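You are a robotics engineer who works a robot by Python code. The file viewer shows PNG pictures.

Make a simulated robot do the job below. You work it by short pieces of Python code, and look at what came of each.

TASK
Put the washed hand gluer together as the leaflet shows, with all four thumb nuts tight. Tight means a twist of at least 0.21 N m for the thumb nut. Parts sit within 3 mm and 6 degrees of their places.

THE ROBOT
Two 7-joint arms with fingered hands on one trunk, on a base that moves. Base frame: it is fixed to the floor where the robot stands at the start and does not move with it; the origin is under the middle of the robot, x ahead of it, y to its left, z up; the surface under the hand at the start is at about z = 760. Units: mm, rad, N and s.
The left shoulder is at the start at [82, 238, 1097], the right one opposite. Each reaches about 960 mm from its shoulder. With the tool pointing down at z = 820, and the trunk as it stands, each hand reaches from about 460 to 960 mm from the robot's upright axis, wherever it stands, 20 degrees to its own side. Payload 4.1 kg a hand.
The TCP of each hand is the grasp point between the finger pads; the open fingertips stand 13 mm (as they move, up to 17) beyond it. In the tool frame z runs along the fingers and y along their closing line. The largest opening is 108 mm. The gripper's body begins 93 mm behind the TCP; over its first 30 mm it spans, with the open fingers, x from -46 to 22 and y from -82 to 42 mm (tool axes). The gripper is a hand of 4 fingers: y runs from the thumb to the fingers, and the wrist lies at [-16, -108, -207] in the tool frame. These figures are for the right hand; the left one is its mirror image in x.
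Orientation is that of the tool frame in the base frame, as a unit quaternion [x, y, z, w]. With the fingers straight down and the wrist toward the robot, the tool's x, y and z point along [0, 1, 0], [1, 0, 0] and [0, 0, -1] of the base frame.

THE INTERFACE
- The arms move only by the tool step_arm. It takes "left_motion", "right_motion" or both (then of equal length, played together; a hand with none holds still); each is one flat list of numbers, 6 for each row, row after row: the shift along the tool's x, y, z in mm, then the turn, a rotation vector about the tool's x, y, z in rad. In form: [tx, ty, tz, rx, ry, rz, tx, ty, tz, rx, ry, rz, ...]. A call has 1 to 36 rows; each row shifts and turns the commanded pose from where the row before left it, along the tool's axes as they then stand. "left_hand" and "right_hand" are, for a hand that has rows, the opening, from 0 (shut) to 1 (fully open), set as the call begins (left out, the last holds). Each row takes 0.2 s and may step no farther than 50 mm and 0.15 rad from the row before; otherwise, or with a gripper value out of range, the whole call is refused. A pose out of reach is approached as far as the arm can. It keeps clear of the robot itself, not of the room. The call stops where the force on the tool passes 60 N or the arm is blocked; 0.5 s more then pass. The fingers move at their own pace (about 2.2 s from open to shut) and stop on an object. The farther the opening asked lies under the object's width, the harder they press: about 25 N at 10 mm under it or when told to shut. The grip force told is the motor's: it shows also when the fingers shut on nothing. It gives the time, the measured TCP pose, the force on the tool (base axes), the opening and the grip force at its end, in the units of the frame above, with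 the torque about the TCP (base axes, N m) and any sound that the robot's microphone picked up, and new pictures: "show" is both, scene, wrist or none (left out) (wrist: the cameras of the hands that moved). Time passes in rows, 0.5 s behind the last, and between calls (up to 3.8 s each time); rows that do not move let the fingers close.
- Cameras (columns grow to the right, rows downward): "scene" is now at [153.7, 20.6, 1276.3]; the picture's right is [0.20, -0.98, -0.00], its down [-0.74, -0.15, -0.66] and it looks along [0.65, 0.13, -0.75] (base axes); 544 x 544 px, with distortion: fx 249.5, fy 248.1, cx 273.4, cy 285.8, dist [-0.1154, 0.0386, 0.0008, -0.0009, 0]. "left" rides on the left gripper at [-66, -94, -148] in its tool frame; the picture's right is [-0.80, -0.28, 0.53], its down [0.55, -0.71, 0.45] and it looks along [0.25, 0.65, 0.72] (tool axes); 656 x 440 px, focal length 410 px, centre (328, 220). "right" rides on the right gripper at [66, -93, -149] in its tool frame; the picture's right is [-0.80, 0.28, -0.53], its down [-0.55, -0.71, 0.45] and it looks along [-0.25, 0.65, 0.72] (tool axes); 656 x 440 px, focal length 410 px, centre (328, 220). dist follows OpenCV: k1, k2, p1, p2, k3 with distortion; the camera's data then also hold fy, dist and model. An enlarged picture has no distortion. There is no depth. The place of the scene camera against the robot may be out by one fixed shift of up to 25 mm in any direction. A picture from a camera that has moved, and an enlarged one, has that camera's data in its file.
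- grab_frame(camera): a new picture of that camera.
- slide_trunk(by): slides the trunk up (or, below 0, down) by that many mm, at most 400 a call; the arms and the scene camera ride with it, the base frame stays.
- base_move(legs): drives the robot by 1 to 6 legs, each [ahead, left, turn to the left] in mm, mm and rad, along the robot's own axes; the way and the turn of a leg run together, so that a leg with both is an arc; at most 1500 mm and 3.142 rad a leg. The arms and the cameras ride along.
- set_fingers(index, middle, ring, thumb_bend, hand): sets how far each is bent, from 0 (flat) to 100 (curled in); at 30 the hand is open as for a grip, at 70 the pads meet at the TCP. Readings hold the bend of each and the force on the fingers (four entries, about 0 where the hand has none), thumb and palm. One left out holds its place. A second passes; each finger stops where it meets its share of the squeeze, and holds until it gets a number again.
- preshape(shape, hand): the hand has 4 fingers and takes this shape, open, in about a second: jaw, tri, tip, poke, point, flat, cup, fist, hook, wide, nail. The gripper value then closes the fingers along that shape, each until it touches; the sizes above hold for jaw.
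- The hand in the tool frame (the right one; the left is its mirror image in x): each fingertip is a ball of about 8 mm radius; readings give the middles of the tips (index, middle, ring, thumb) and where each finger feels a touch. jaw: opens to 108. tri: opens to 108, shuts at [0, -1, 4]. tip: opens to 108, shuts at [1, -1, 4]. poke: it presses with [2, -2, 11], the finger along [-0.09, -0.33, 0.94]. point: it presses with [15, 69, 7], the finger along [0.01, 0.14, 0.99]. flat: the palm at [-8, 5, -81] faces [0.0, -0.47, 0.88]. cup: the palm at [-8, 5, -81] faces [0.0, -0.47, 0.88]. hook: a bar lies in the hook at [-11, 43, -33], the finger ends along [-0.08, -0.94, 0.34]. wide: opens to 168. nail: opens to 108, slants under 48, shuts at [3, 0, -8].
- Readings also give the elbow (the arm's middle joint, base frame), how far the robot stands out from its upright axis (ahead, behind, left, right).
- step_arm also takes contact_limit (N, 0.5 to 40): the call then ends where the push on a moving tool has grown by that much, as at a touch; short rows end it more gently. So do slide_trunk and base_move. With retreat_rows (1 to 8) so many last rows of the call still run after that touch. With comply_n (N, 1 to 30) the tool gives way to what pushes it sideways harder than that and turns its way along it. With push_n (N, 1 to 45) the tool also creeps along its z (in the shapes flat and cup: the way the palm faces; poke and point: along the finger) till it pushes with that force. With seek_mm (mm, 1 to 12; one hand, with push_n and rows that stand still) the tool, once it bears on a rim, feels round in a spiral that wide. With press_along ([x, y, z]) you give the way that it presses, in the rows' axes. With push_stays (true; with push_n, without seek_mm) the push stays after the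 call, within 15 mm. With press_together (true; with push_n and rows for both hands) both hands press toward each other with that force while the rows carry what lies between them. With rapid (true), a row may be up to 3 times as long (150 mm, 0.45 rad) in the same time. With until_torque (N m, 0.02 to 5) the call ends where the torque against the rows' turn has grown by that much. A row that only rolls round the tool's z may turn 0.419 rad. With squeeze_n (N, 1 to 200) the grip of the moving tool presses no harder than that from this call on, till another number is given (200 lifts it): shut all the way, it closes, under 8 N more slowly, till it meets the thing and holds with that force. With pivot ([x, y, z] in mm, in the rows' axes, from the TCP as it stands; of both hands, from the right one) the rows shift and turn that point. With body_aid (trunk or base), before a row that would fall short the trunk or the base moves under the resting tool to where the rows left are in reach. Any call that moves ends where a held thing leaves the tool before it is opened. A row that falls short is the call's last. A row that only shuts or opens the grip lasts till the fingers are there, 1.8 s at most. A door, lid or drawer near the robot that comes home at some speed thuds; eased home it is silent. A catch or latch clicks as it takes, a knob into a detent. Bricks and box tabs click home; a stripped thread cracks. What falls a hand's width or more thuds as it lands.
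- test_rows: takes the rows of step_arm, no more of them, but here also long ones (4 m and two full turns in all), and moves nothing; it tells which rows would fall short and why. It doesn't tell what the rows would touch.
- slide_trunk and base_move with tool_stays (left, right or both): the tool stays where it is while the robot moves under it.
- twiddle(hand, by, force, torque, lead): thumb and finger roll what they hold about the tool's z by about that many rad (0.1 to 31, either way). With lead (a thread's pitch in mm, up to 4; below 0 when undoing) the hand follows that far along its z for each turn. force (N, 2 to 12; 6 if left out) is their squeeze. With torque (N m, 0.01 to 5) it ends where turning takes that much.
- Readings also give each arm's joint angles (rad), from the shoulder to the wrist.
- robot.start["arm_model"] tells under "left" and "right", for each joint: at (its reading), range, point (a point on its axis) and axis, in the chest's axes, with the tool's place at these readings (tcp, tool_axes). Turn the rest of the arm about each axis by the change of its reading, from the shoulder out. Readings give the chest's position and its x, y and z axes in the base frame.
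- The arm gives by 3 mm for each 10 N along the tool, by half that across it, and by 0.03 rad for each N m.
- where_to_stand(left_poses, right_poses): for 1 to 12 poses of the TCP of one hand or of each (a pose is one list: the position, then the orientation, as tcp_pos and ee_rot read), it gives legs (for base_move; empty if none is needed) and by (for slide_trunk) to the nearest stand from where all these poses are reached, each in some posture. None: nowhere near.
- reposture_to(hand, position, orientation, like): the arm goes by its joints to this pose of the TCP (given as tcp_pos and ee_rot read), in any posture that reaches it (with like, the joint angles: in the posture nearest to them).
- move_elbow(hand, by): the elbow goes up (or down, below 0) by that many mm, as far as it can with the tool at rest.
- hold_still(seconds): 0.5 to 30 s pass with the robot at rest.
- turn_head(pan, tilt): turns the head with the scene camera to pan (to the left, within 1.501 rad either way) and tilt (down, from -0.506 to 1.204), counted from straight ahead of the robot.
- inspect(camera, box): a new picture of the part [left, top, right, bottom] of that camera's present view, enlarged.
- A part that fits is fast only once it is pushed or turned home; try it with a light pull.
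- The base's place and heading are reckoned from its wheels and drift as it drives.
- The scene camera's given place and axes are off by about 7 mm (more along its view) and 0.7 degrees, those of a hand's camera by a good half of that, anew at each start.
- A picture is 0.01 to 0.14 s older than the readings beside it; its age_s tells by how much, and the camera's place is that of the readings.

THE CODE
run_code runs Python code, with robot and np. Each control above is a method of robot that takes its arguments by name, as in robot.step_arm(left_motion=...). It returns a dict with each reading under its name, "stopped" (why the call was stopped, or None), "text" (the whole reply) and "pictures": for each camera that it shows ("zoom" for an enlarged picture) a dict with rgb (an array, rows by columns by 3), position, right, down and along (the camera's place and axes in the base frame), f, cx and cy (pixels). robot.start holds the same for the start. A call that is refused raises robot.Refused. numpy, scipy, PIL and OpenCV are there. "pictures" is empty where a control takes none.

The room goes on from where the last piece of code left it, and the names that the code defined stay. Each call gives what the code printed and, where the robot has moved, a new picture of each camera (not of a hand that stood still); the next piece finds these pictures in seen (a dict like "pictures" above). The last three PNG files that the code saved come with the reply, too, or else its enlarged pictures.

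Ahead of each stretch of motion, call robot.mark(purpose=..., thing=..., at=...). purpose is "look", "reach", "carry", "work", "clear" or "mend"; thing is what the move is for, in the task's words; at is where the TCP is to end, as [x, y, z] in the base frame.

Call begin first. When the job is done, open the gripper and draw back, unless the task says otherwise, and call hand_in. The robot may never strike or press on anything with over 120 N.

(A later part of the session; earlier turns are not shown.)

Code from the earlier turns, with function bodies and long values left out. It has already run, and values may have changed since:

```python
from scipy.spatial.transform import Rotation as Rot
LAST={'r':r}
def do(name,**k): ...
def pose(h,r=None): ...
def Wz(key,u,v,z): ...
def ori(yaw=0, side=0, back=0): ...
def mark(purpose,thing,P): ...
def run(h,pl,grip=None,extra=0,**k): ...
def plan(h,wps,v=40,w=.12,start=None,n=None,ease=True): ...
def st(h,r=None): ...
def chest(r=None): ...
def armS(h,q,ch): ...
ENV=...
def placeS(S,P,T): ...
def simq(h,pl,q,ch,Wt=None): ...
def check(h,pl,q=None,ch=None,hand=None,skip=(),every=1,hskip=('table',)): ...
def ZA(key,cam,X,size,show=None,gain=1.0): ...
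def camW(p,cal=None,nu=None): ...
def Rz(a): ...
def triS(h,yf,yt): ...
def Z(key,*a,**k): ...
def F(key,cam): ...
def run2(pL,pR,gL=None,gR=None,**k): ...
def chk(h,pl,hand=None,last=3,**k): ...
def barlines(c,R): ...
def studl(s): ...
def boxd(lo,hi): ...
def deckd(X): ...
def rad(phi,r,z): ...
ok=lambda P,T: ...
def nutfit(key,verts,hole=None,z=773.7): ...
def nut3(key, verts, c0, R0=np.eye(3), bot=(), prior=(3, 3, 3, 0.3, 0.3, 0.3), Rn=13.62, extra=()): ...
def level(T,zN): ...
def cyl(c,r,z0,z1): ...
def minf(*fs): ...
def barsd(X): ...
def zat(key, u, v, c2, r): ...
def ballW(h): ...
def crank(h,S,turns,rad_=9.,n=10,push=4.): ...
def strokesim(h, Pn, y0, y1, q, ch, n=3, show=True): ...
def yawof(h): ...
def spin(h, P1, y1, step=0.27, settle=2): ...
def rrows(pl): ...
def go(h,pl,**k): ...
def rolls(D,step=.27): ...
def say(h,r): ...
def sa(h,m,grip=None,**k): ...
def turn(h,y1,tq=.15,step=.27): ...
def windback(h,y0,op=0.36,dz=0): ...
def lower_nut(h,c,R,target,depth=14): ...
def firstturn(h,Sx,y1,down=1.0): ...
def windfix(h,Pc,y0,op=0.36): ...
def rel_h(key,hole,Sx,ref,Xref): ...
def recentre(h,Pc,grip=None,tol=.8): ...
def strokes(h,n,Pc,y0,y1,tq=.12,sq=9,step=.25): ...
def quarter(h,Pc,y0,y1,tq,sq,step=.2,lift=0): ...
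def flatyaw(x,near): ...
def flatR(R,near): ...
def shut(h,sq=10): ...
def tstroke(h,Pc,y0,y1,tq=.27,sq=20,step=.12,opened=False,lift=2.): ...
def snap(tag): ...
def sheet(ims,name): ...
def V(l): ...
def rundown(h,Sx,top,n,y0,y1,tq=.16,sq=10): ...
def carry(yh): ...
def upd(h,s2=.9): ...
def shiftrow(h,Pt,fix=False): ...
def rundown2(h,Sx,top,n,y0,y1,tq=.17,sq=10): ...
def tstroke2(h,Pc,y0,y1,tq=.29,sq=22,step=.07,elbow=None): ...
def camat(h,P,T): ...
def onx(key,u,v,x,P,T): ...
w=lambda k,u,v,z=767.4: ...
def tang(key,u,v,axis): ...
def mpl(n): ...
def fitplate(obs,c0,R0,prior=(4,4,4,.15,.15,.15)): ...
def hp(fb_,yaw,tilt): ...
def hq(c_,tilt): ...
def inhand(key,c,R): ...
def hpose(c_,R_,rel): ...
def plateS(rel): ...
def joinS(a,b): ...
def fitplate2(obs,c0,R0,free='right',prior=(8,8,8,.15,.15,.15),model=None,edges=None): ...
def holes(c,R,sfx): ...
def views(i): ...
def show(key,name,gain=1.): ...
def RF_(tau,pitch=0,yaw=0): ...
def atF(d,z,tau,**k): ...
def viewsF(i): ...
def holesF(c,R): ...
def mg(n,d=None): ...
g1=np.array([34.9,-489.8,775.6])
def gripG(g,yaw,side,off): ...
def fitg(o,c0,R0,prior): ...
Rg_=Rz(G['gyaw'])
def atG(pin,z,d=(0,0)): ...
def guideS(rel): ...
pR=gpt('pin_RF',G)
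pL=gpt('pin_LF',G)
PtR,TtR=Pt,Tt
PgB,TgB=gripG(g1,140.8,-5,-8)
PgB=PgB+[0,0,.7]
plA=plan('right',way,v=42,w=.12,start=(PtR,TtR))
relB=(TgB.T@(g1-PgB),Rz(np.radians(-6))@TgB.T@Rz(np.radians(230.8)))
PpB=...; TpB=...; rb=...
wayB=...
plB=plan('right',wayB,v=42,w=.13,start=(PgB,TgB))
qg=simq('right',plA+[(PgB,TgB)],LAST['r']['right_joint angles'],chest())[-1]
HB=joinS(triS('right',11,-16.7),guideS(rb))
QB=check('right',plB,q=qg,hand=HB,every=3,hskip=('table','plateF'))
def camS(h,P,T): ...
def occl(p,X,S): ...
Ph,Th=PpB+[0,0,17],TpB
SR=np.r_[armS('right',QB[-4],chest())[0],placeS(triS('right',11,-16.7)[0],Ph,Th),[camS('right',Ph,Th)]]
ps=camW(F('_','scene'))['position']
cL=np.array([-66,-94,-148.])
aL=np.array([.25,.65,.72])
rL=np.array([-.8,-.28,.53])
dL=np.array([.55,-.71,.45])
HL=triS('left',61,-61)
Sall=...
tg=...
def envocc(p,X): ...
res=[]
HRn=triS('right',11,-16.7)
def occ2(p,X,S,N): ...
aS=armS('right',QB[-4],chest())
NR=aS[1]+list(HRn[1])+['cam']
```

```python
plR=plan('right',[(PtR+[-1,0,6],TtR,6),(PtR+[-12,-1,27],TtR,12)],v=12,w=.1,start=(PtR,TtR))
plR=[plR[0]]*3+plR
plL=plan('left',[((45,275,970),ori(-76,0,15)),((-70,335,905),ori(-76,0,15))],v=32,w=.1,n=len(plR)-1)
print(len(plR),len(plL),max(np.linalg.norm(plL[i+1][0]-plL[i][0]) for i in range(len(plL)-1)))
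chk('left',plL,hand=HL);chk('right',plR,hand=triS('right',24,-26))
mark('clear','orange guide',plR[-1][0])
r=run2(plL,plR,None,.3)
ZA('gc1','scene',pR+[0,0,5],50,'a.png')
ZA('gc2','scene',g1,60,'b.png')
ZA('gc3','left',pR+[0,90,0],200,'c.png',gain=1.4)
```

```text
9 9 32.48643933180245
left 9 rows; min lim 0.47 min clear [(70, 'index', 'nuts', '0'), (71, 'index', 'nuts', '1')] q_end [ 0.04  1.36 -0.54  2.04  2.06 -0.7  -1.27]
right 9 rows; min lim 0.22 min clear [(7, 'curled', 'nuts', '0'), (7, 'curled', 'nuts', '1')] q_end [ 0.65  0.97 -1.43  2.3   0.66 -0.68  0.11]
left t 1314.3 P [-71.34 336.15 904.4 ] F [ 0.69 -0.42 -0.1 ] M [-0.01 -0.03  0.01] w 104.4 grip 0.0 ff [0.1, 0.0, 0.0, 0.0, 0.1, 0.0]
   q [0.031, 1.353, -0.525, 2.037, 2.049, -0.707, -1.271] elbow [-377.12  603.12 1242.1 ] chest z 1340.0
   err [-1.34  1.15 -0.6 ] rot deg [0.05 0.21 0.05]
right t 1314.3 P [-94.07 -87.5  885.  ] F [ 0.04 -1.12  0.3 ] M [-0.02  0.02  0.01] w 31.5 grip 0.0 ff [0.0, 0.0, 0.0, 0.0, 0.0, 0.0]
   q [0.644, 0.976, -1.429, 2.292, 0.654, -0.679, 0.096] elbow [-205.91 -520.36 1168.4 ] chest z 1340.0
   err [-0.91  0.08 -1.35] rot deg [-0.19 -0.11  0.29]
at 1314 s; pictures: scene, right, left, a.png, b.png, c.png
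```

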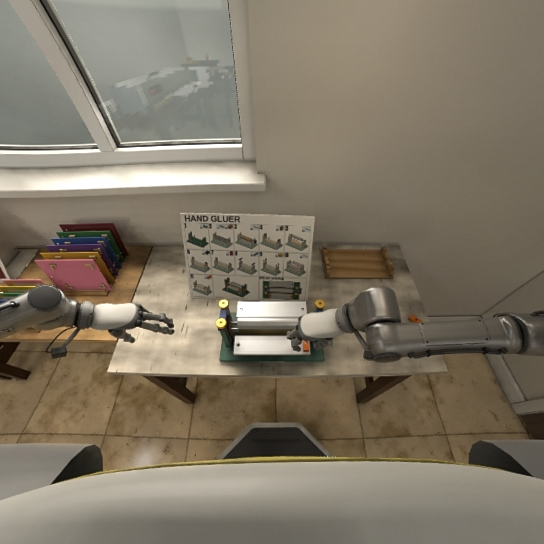

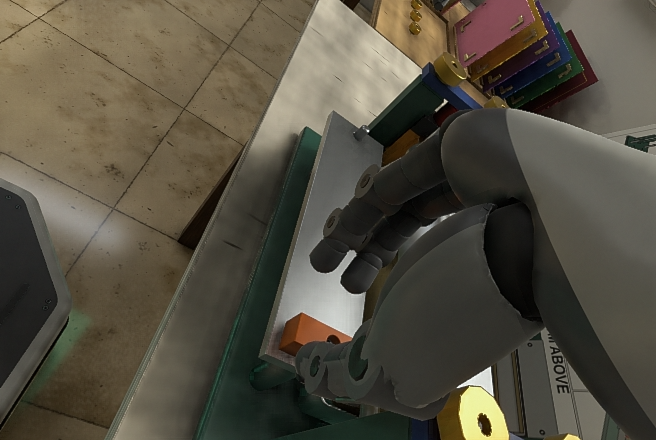

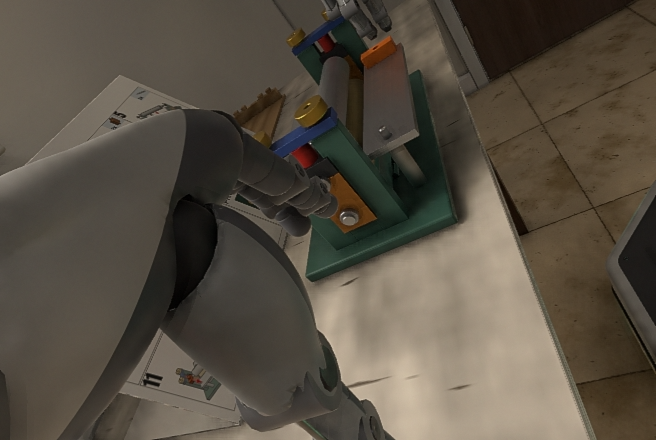

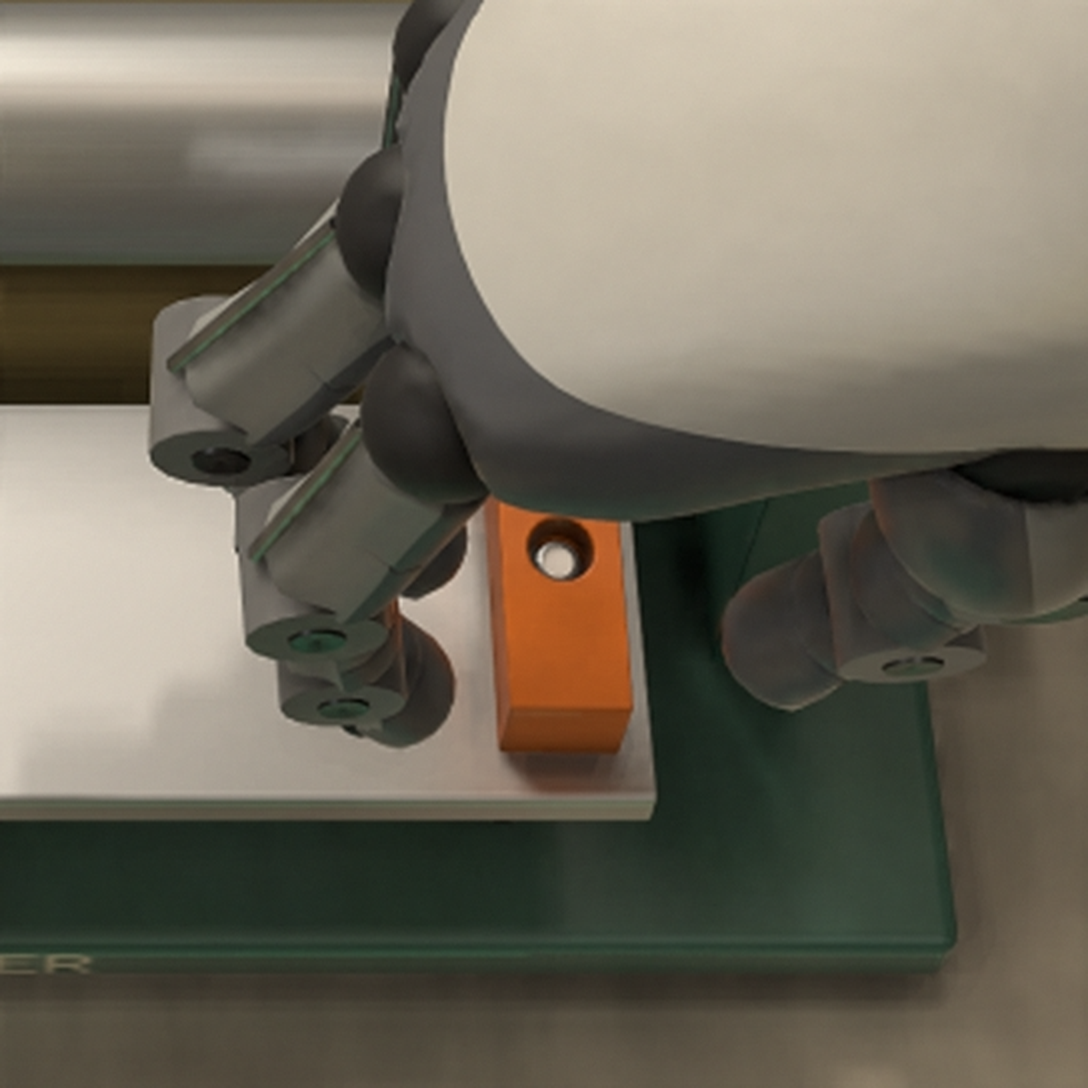

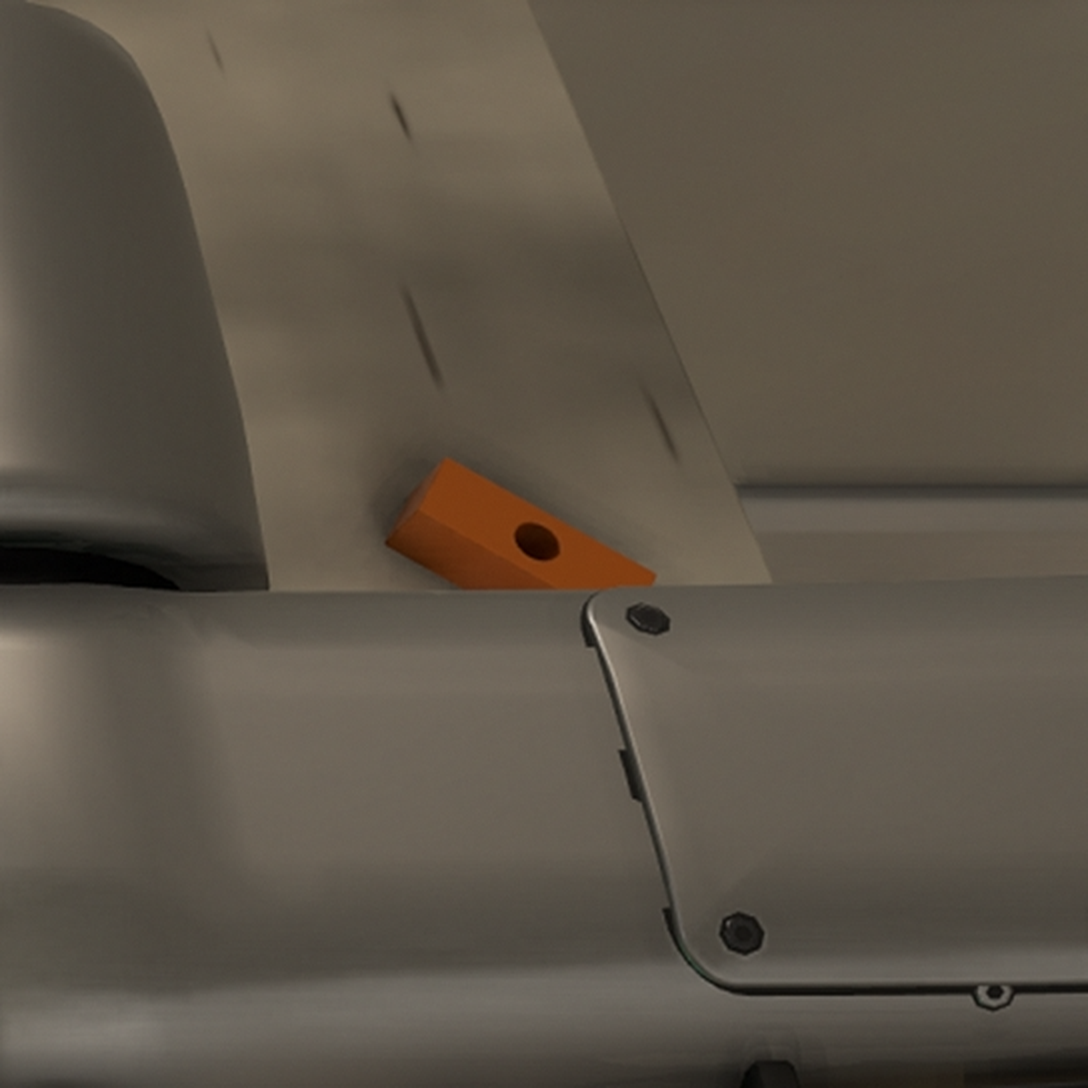

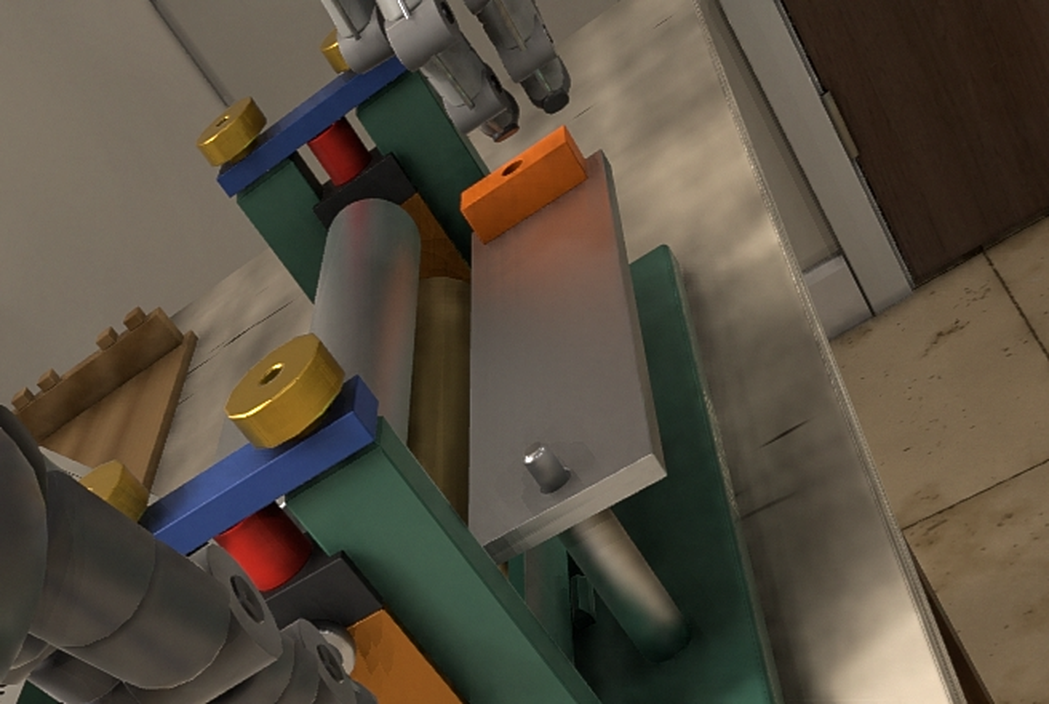

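```python
print(Wz('gc2',537,541,775.4),g1)
a_,b_=Wz('gc1',513,709,855.8),Wz('gc1',503,510,855.8);print('yaw right guide',np.degrees(np.arctan2(b_[1]-a_[1],b_[0]-a_[0])))
way=[((-112,-190,893),ori(92,3,0),40),((-90,-320,900),ori(108,0,0)),(PgB+[-8,15,75],ori(136,-4,0)),(PgB+[0,0,24],TgB,20)]
plA=plan('right',way,v=42,w=.12)
chk('right',plA,hand=triS('right',28,-29))
mark('reach','orange guide',PgB)
r=run('right',plA,grip=.37)
ZA('gd1','right',g1,135,'a.png',gain=1.3)
ZA('gd2','scene',g1,45,'b.png',gain=1.2)
```

```text
[  35.54 -490.52  775.4 ] [  34.9 -489.8  775.6]
yaw right guide -1.8437371783354317
right 17 rows; min lim 0.16 min clear [(11, 'curled', 'nuts', '1'), (14, 'curled', 'nuts', '2')] q_end [ 0.97  0.89 -1.57  0.89  2.14 -1.45 -2.44]
right t 1317.7 P [  42.88 -481.27  799.1 ] F [ 0.27 -1.11  0.1 ] M [ 0.02  0.   -0.03] w 37.2 grip 0.1 ff [0.0, 0.0, 0.1, 0.1, 0.0, 0.0]
   q [0.953, 0.881, -1.524, 0.887, 2.108, -1.468, -2.428] elbow [-119.33 -475.22 1221.1 ] chest z 1339.8
   err [ 3.49  1.44 -0.39] rot deg [ 0.28  0.11 -0.02]
    ["right joints allow a turn about the tool's z of: [2.269, -1.047]"]
at 1318 s; pictures: scene, right, a.png, b.png
```

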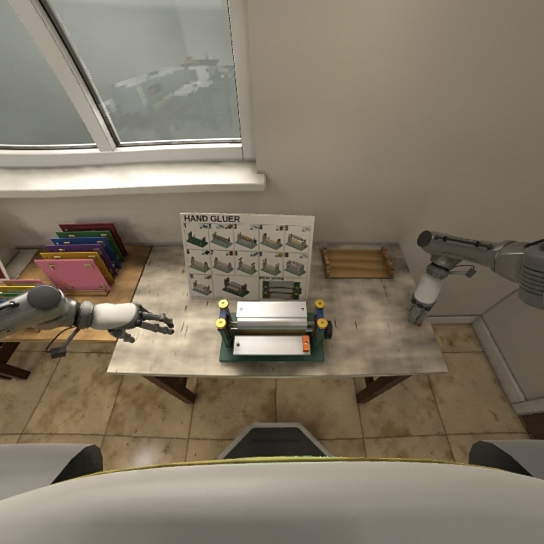

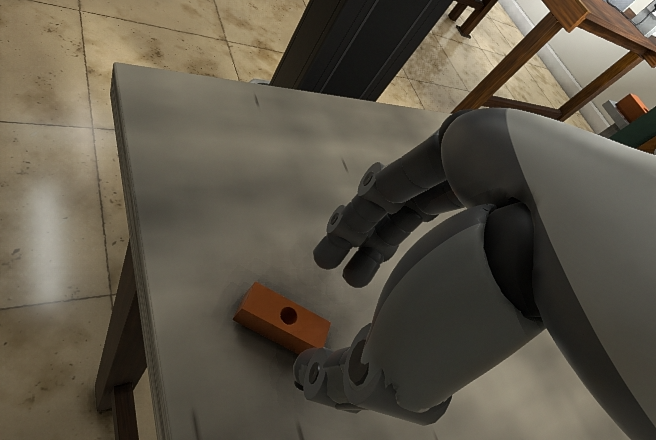

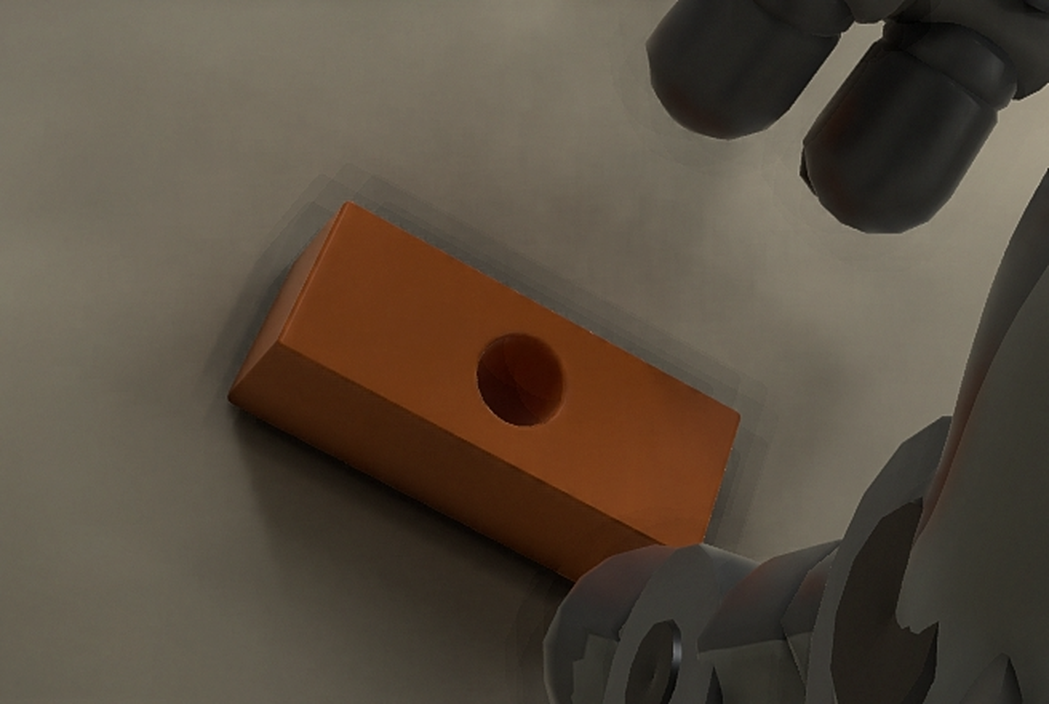

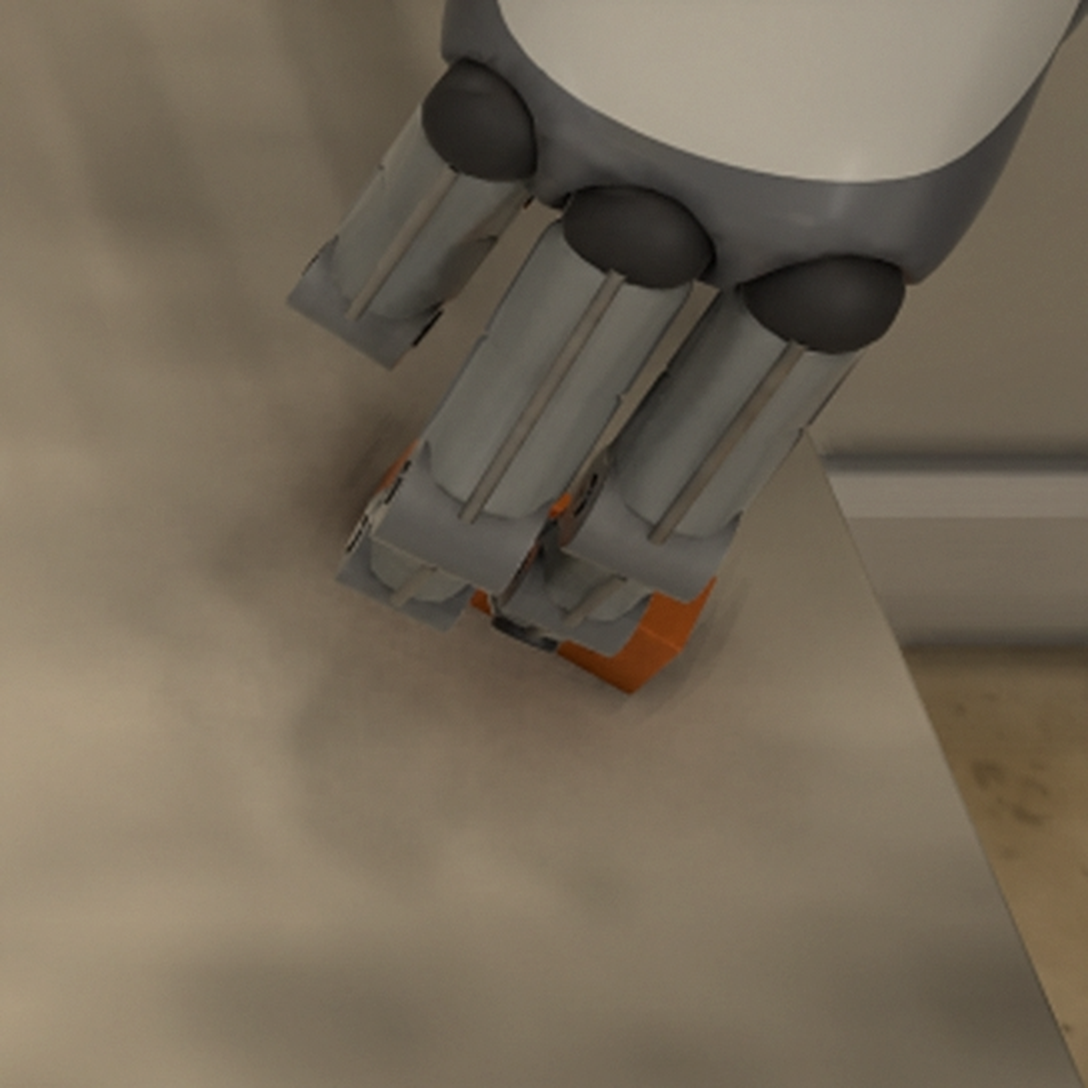

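```python
o=[('gd1','pm',346,202),('gd1','pp',279,341),('gd1','pp_b',228,399),('gd1','mm',741,413),('gd1','h',521,380),('gd1','yp',660,543),('gd1','yp_b',574,582),('gd1','xm',704,540),
('gd2','pm',681,650),('gd2','pm_b',633,694),('gd2','pp',716,580),('gc2','h',537,541),('gc2','mp',447,458),('gc2','mm_b',386,542),('gc2','pp',657,576)]
c,R,Pt,Tt=fitg(o,[35,-490,775.3],Rz(np.radians(230.8)),(5,5,.5,.004,.004,.1))
yw=np.degrees(np.arctan2(R[1,0],R[0,0]))%360;print(yw,Pt,pose('right')[0])
r=LAST['r'];print(r['right_fingertips'])
Pg,Tg=gripG(c,yw-90,-5,-8);Pg=Pg+[0,0,.7];print(Pg,[(Pg+Tg@np.array(t)).round(1) for t in r['right_fingertips']],(Tg.T@(c-Pg)))
```

```text
centre [  35.54 -490.66  775.11] rot(a,l,z) [   0.08   -0.05 -129.41] sd [0.25 0.33 0.45] [0.21 0.21 0.26] 
  nuis [-0.4 -0.5  0.8] [ 0.04  0.21 -0.06] res [ 0.2  0.1  0.1  0.2  0.  -0.   0.2  0.1  0.2  0.2  0.3  0.1  0.2  0.2  0.3]
230.58594367334314 [  41.97 -481.09  799.47] [  42.88 -481.27  799.1 ]
[[8.6, 26.9, 5.5], [-8.4, 27.5, 3.4], [-27.2, -8.7, -59.6], [-2.1, -27.7, 2.9]]
[  40.06 -483.59  775.  ] [array([  13.5, -473.5,  770.3]), array([  23.9, -459.9,  770.9]), array([  67.3, -464.2,  832. ]), array([  62.6, -499.8,  771.9])] [ 8.31 -1.    0.61]
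at 1318 s; pictures: none, as the robot has not moved
```

```python
PgB,TgB=Pg,Tg;g1=c
pl=plan('right',[(Pg+[0,0,10],Tg,8),(Pg,Tg,5)],v=8,w=.05,start=(Pt,Tt),ease=False);print(len(pl))
r=run('right',pl,contact_limit=4)
if not r['stopped']:
    r=do('step_arm',right_motion=[0.]*6,right_hand=0.,squeeze_n=9);st('right',r);print(r['right_fingertips'])
Z('ge1','right',[240,235,410,370],'a.png',gain=1.3)
```

```text
5
right t 1319.3 P [  39.66 -483.55  775.4 ] F [ 0.15 -0.4  -0.2 ] M [-0.   -0.03  0.02] w 37.2 grip 0.0 ff [0.0, 0.3, 0.0, 0.1, 0.1, 0.1]
   q [0.918, 0.824, -1.506, 0.791, 2.079, -1.461, -2.47] elbow [-117.67 -459.17 1198.5 ] chest z 1339.8
   right_touch [None, [-14.1, 26.5, 12.9], None, None]
   err [-0.4   0.05  0.4 ] rot deg [-0.43 -0.41  0.07]
    ["right joints allow a turn about the tool's z of: [2.443, -1.047]"]
right t 1320.8 P [  39.88 -483.54  775.5 ] F [ 0.02 -0.45  1.7 ] M [-0.03  0.01  0.  ] w 9.1 grip 8.6 ff [3.9, 1.4, 0.0, 0.0, 5.6, 0.0]
   q [0.92, 0.824, -1.506, 0.791, 2.079, -1.459, -2.47] elbow [-117.24 -463.32 1196.5 ] chest z 1339.8
   right_touch [[9.5, 4.7, 5.2], [-10.5, 5.9, 4.0], None, [0.5, -10.9, 4.2]]
[[9.7, 9.4, 5.4], [-8.6, 13.0, 5.2], [-27.1, -8.3, -60.8], [-0.3, -16.5, 4.1]]
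at 1321 s; pictures: scene, right, a.png
```

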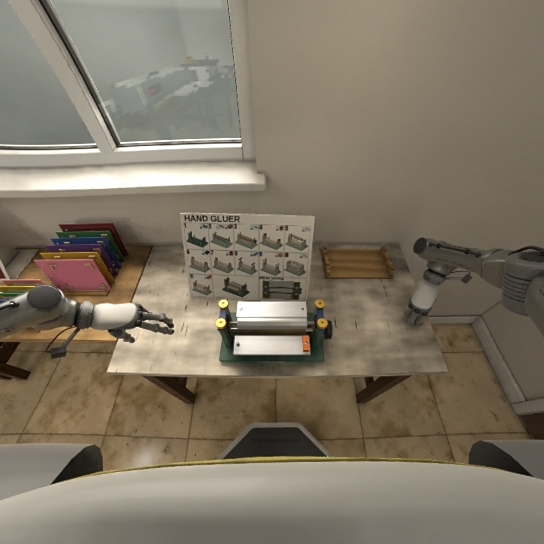

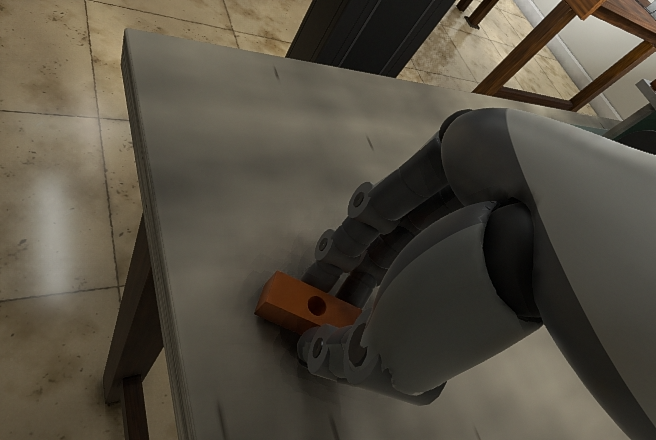

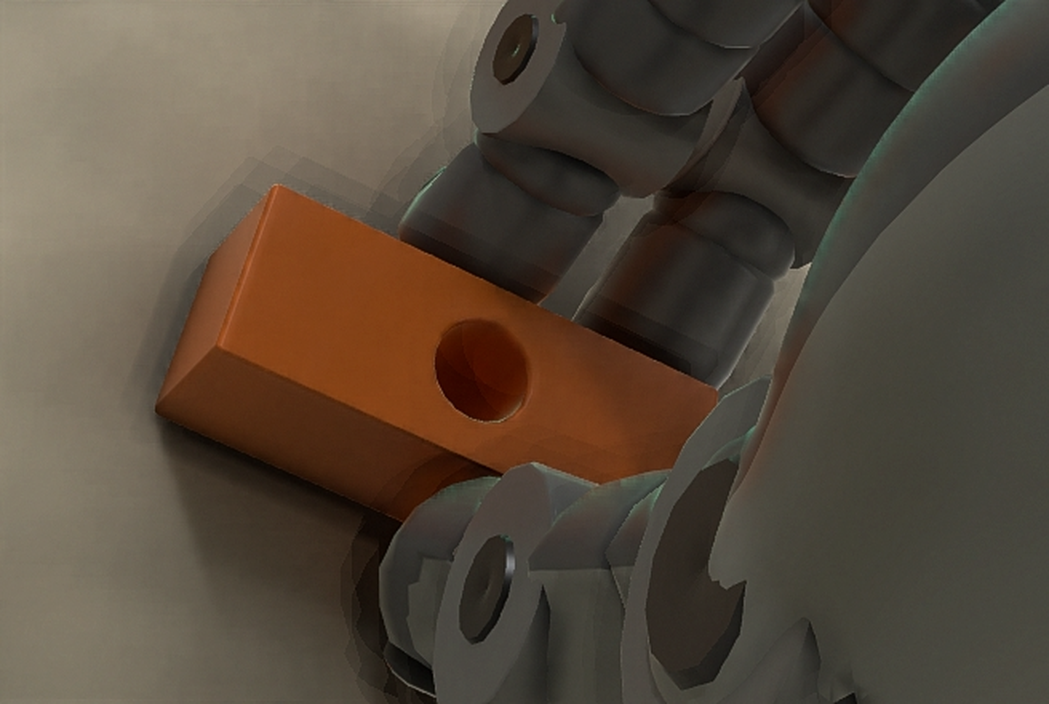

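```python
mark('carry','orange guide',PpB)
P,T=pose('right')
pl=plan('right',[(P+[-3,4,28],T,9)],v=9,w=.1)
r=run('right',pl);print(r['right_fingertips'])
Z('ge2','right',[240,235,410,370],'a.png',gain=1.3)
ZA('ge3','scene',g1+[0,0,25],45,'b.png',gain=1.2)
```

```text
right t 1322.1 P [  37.29 -479.07  802.8 ] F [ 0.14 -0.17 -0.2 ] M [ 0.01 -0.02 -0.03] w 9.7 grip 8.3 ff [5.8, 3.2, 0.0, 0.1, 9.1, 0.0]
   q [0.965, 0.929, -1.553, 0.986, 2.114, -1.422, -2.382] elbow [-124.34 -487.76 1231.  ] chest z 1339.1
   right_touch [[8.1, 5.4, 4.9], [-10.1, 5.8, 3.7], None, [0.0, -11.7, 3.8]]
   err [ 0.41  0.46 -0.7 ] rot deg [ 0. -0. -0.]
    ["right joints allow a turn about the tool's z of: [2.269, -1.222]"]
[[9.7, 9.4, 5.4], [-10.4, 12.6, 4.4], [-26.7, -3.9, -71.4], [0.3, -17.8, 3.2]]
at 1322 s; pictures: scene, right, a.png, b.png
```

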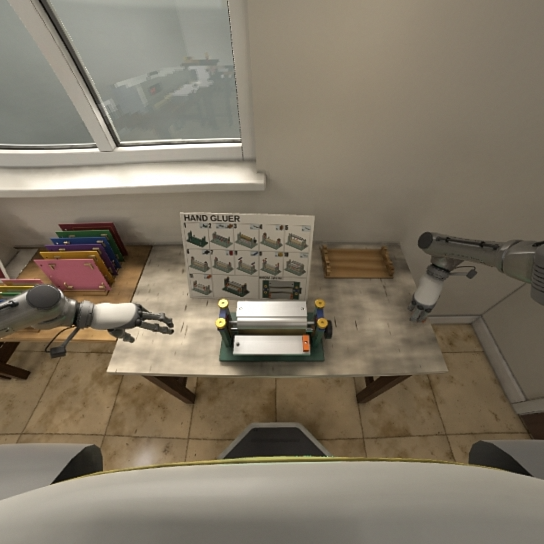

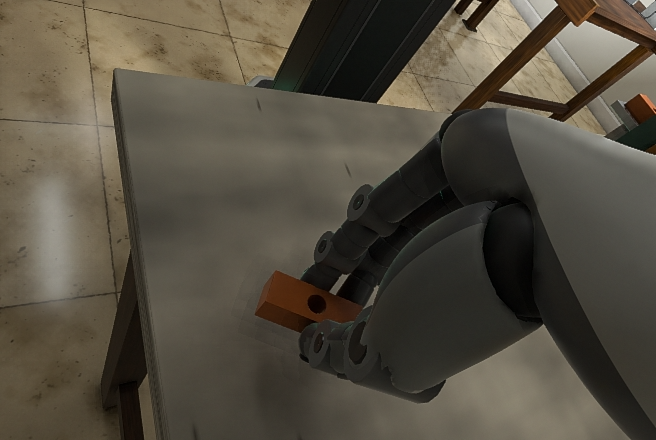

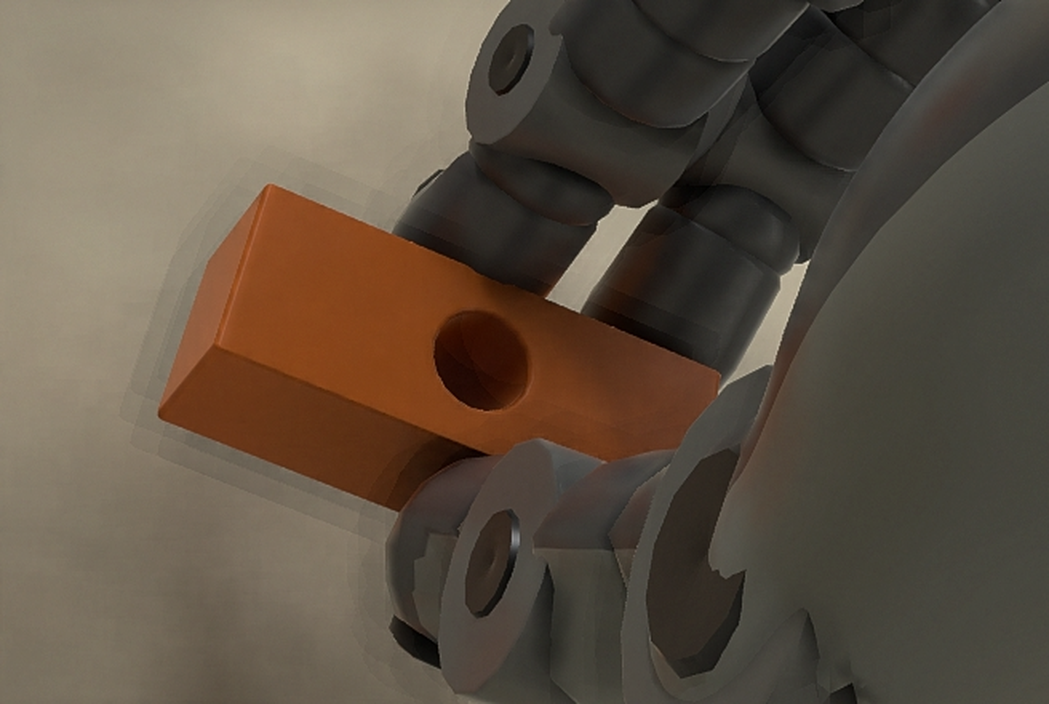

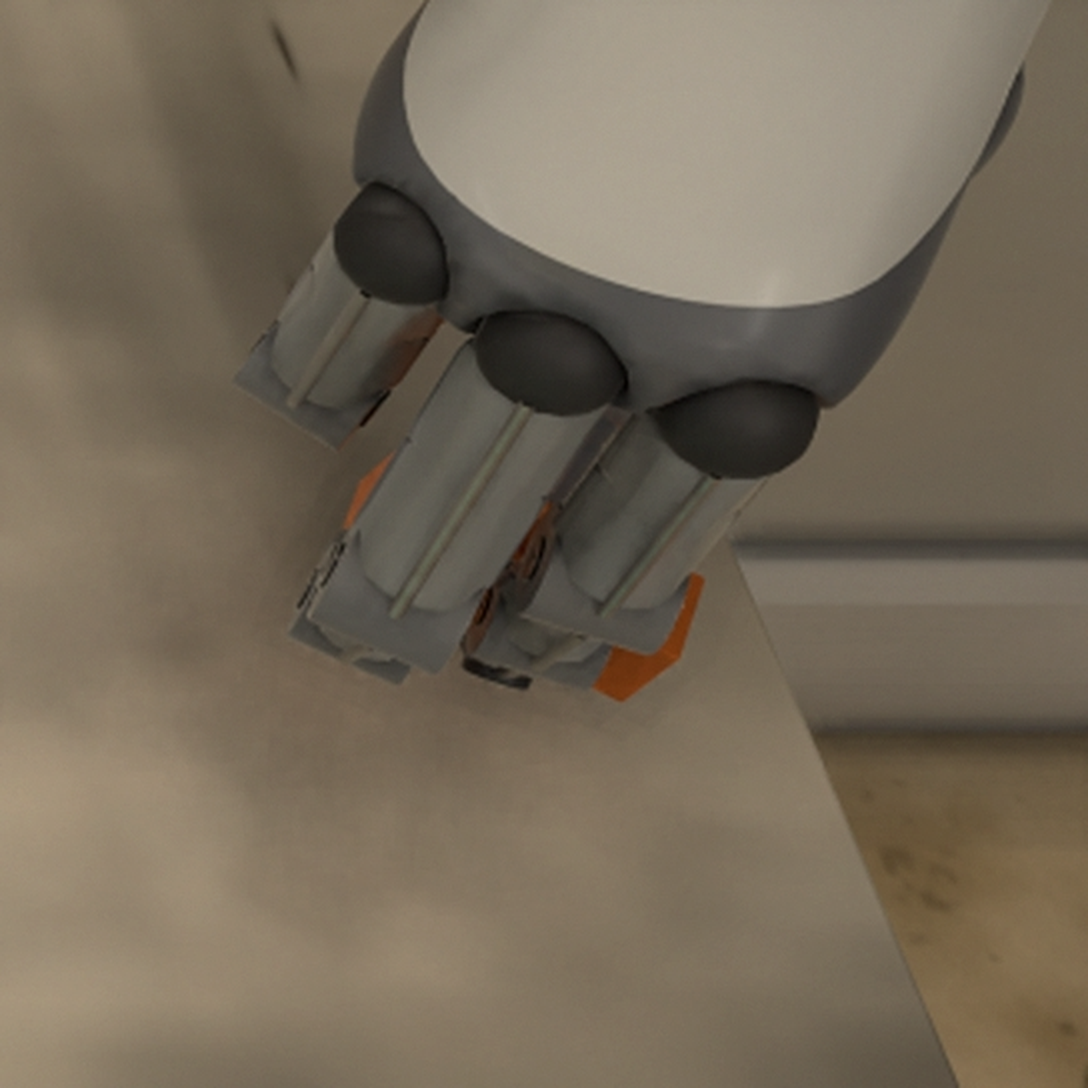

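```python
o=[('ge2','pm',269,183),('ge2','pp',214,345),('ge2','pp_b',157,416),('ge2','pm_b',207,263),('ge2','mm',721,374),('ge2','h',482,360),('ge2','yp',484,455),('ge2','yp_b',398,511),('ge2','ym',560,304),
('ge3','pm',682,657),('ge3','pm_b',621,703),('ge3','pp',705,578)]
P,T=pose('right')
c,R,Pt,Tt=fitg(o,P+T@[8.3,-1.5,.6],Rz(np.radians(226)),(2,2,1.5,.1,.1,.1))
rel=(Tt.T@(c-Pt),Tt.T@R);print(rel[0],np.degrees(Rot.from_matrix(rel[1]@np.diag([1,-1,-1.])).as_rotvec()))
PpB,TpB=atG(pL,-11.7);print(PpB,np.degrees(np.arctan2(TpB[1,1],TpB[0,1])),TpB[:,2])
Ph,Th=atG(pL,6)
wayB=[((-40,-350,900),ori(175,-3,0)),((-110,-150,960),ori(218,-3,0)),((-115,50,945),ori(253,-5,0)),(PpB+[-15,-2,55],TpB,20),(Ph,Th,8)]
plB=plan('right',[(P+[-6,10,25],T,25)]+wayB,v=40,w=.125,start=(Pt,Tt))
HB=joinS(triS('right',11,-17.5),guideS(rel))
QB=check('right',plB,hand=HB,every=3,hskip=('table','plateF'))
chk('right',[(Ph,Th),(PpB,TpB)],hand=triS('right',24,-26),q=QB[-1])
PL,TL=pose('left');S=placeS(HL[0],PL,TL)
Sall=np.concatenate([np.r_[armS('right',q,chest())[0],placeS(HB[0],P_,T_)] for q,(P_,T_) in list(zip(QB,plB))[10:]])
S=np.r_[S,armS('left',LAST['r']['left_joint angles'],chest())[0]]
print('hand-hand',(np.linalg.norm(S[:,None,:3]-Sall[None,:,:3],axis=2)-S[:,None,3]-Sall[None,:,3]).min(),len(plB))
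```

```text
centre [  32.94 -487.31  803.68] rot(a,l,z) [   3.43   -0.55 -123.53] sd [0.45 0.62 0.85] [0.58 0.54 0.4 ] 
  nuis [-0.5 -0.  -0.3] [0.05 0.15 0.04] res [ 0.2  0.1  0.1  0.4  0.1  0.1  0.1 -0.  -0.1  0.5  0.4  0.1]
[ 8.27 -3.55 -0.79] [ 1.64 -7.44 -5.61]
[-79.3  101.46 853.89] -96.26426323380456 [ 0.13 -0.04 -0.99]
0 [  35. -479.  802.] [ 0.96  0.93 -1.55  0.99  2.11 -1.42 -2.38] lim6 0.59 el [-124. -489. 1229.] (192, 'wrist', 'rack') (160, 'palm', 'rack') 
3 [  19. -447.  851.] [ 1.05  1.06 -1.6   1.33  2.08 -1.4  -2.28] lim6 0.61 el [-135. -517. 1278.] (227, 'wrist', 'rack') (187, 'thumb', 'rack') 
6 [ -30. -370.  892.] [ 1.14  1.12 -1.66  1.79  1.93 -1.39 -2.2 ] lim6 0.62 el [-135. -524. 1313.] (230, 'wrist', 'nuts') (154, 'curled', 'knob') 
9 [ -73. -281.  929.] [ 1.24  1.03 -1.68  2.1   1.82 -1.45 -2.09] lim4 0.41 el [-104. -493. 1324.] (192, 'wrist', 'nuts') (104, 'guide', 'knob') 
12 [-107. -179.  958.] [ 1.33  0.78 -1.67  2.24  1.8  -1.55 -2.01] lim4 0.27 el [ -48. -409. 1317.] (200, 'wrist', 'nuts') (52, 'thumb', 'nuts') 
15 [-113.  -65.  957.] [ 1.41  0.42 -1.66  2.13  1.78 -1.65 -2.06] lim6 0.35 el [ -12. -274. 1298.] (215, 'wrist', 'nuts') (56, 'guide', 'nuts') 
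18 [-115.   44.  946.] [ 1.46  0.1  -1.67  1.91  1.73 -1.76 -2.25] lim6 0.25 el [ -24. -150. 1284.] (193, 'wrist', 'nuts') (84, 'thumb', 'nuts') 
21 [-101.   94.  920.] [ 1.47 -0.07 -1.73  1.71  1.64 -1.79 -2.42] lim6 0.22 el [ -46.  -93. 1270.] (177, 'wrist', 'nuts') (36, 'guide', 'bars') 
24 [-88. 101. 894.] [ 1.44 -0.11 -1.78  1.62  1.58 -1.77 -2.5 ] lim6 0.23 el [ -54.  -83. 1256.] (154, 'wrist', 'nuts') (23, 'thumb', 'bars') 
27 [-80. 101. 874.] [ 1.41 -0.13 -1.82  1.56  1.55 -1.75 -2.54] lim6 0.26 el [ -59.  -80. 1244.] (133, 'wrist', 'nuts') (9, 'guide', 'posts') 
28 [-79. 101. 872.] [ 1.41 -0.13 -1.82  1.55  1.55 -1.75 -2.55] lim6 0.26 el [ -60.  -80. 1243.] (131, 'wrist', 'nuts') (7, 'guide', 'posts') 
right 2 rows; min lim 0.25 min clear [(1, 'middle', 'plateF', '1'), (11, 'thumb', 'nuts', '0')] q_end [ 1.38 -0.15 -1.85  1.51  1.53 -1.73 -2.56]
hand-hand 78.90699997766714 29
at 1322 s; pictures: none, as the robot has not moved
```

```python
mark('carry','orange guide',PpB)
r=run('right',plB[:-3]+plB[-3:]);print(r['right_fingertips'])
Z('gf1','right',[240,235,410,370],'a.png',gain=1.3)
ZA('gf2','scene',pL+[0,0,12],45,'b.png')
ZA('gf3','left',pL+[0,0,8],75,'c.png',gain=1.4)
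```

```text
right t 1328.3 P [-80.82 101.31 868.4 ] F [-0.16 -0.59  0.8 ] M [-0.01  0.    0.02] w 10.0 grip 9.6 ff [6.9, 2.1, 0.0, 0.0, 9.1, 0.0]
   q [1.307, -0.11, -1.763, 1.562, 1.447, -1.843, -2.534] elbow [ -64.27  -94.16 1211.8 ] chest z 1339.8
   right_touch [[9.1, 3.8, 4.7], [-10.0, 6.0, 3.8], None, [0.1, -11.1, 3.2]]
   err [-1.52 -0.15 -3.19] rot deg [ 0.14 -0.24 -0.13]
    ["right joints allow a turn about the tool's z of: [4.538, -1.047]"]
[[9.4, 8.7, 4.5], [-8.6, 11.2, 4.3], [-26.7, -3.9, -71.4], [0.3, -17.8, 3.2]]
at 1328 s; pictures: scene, right, a.png, b.png, c.png
```

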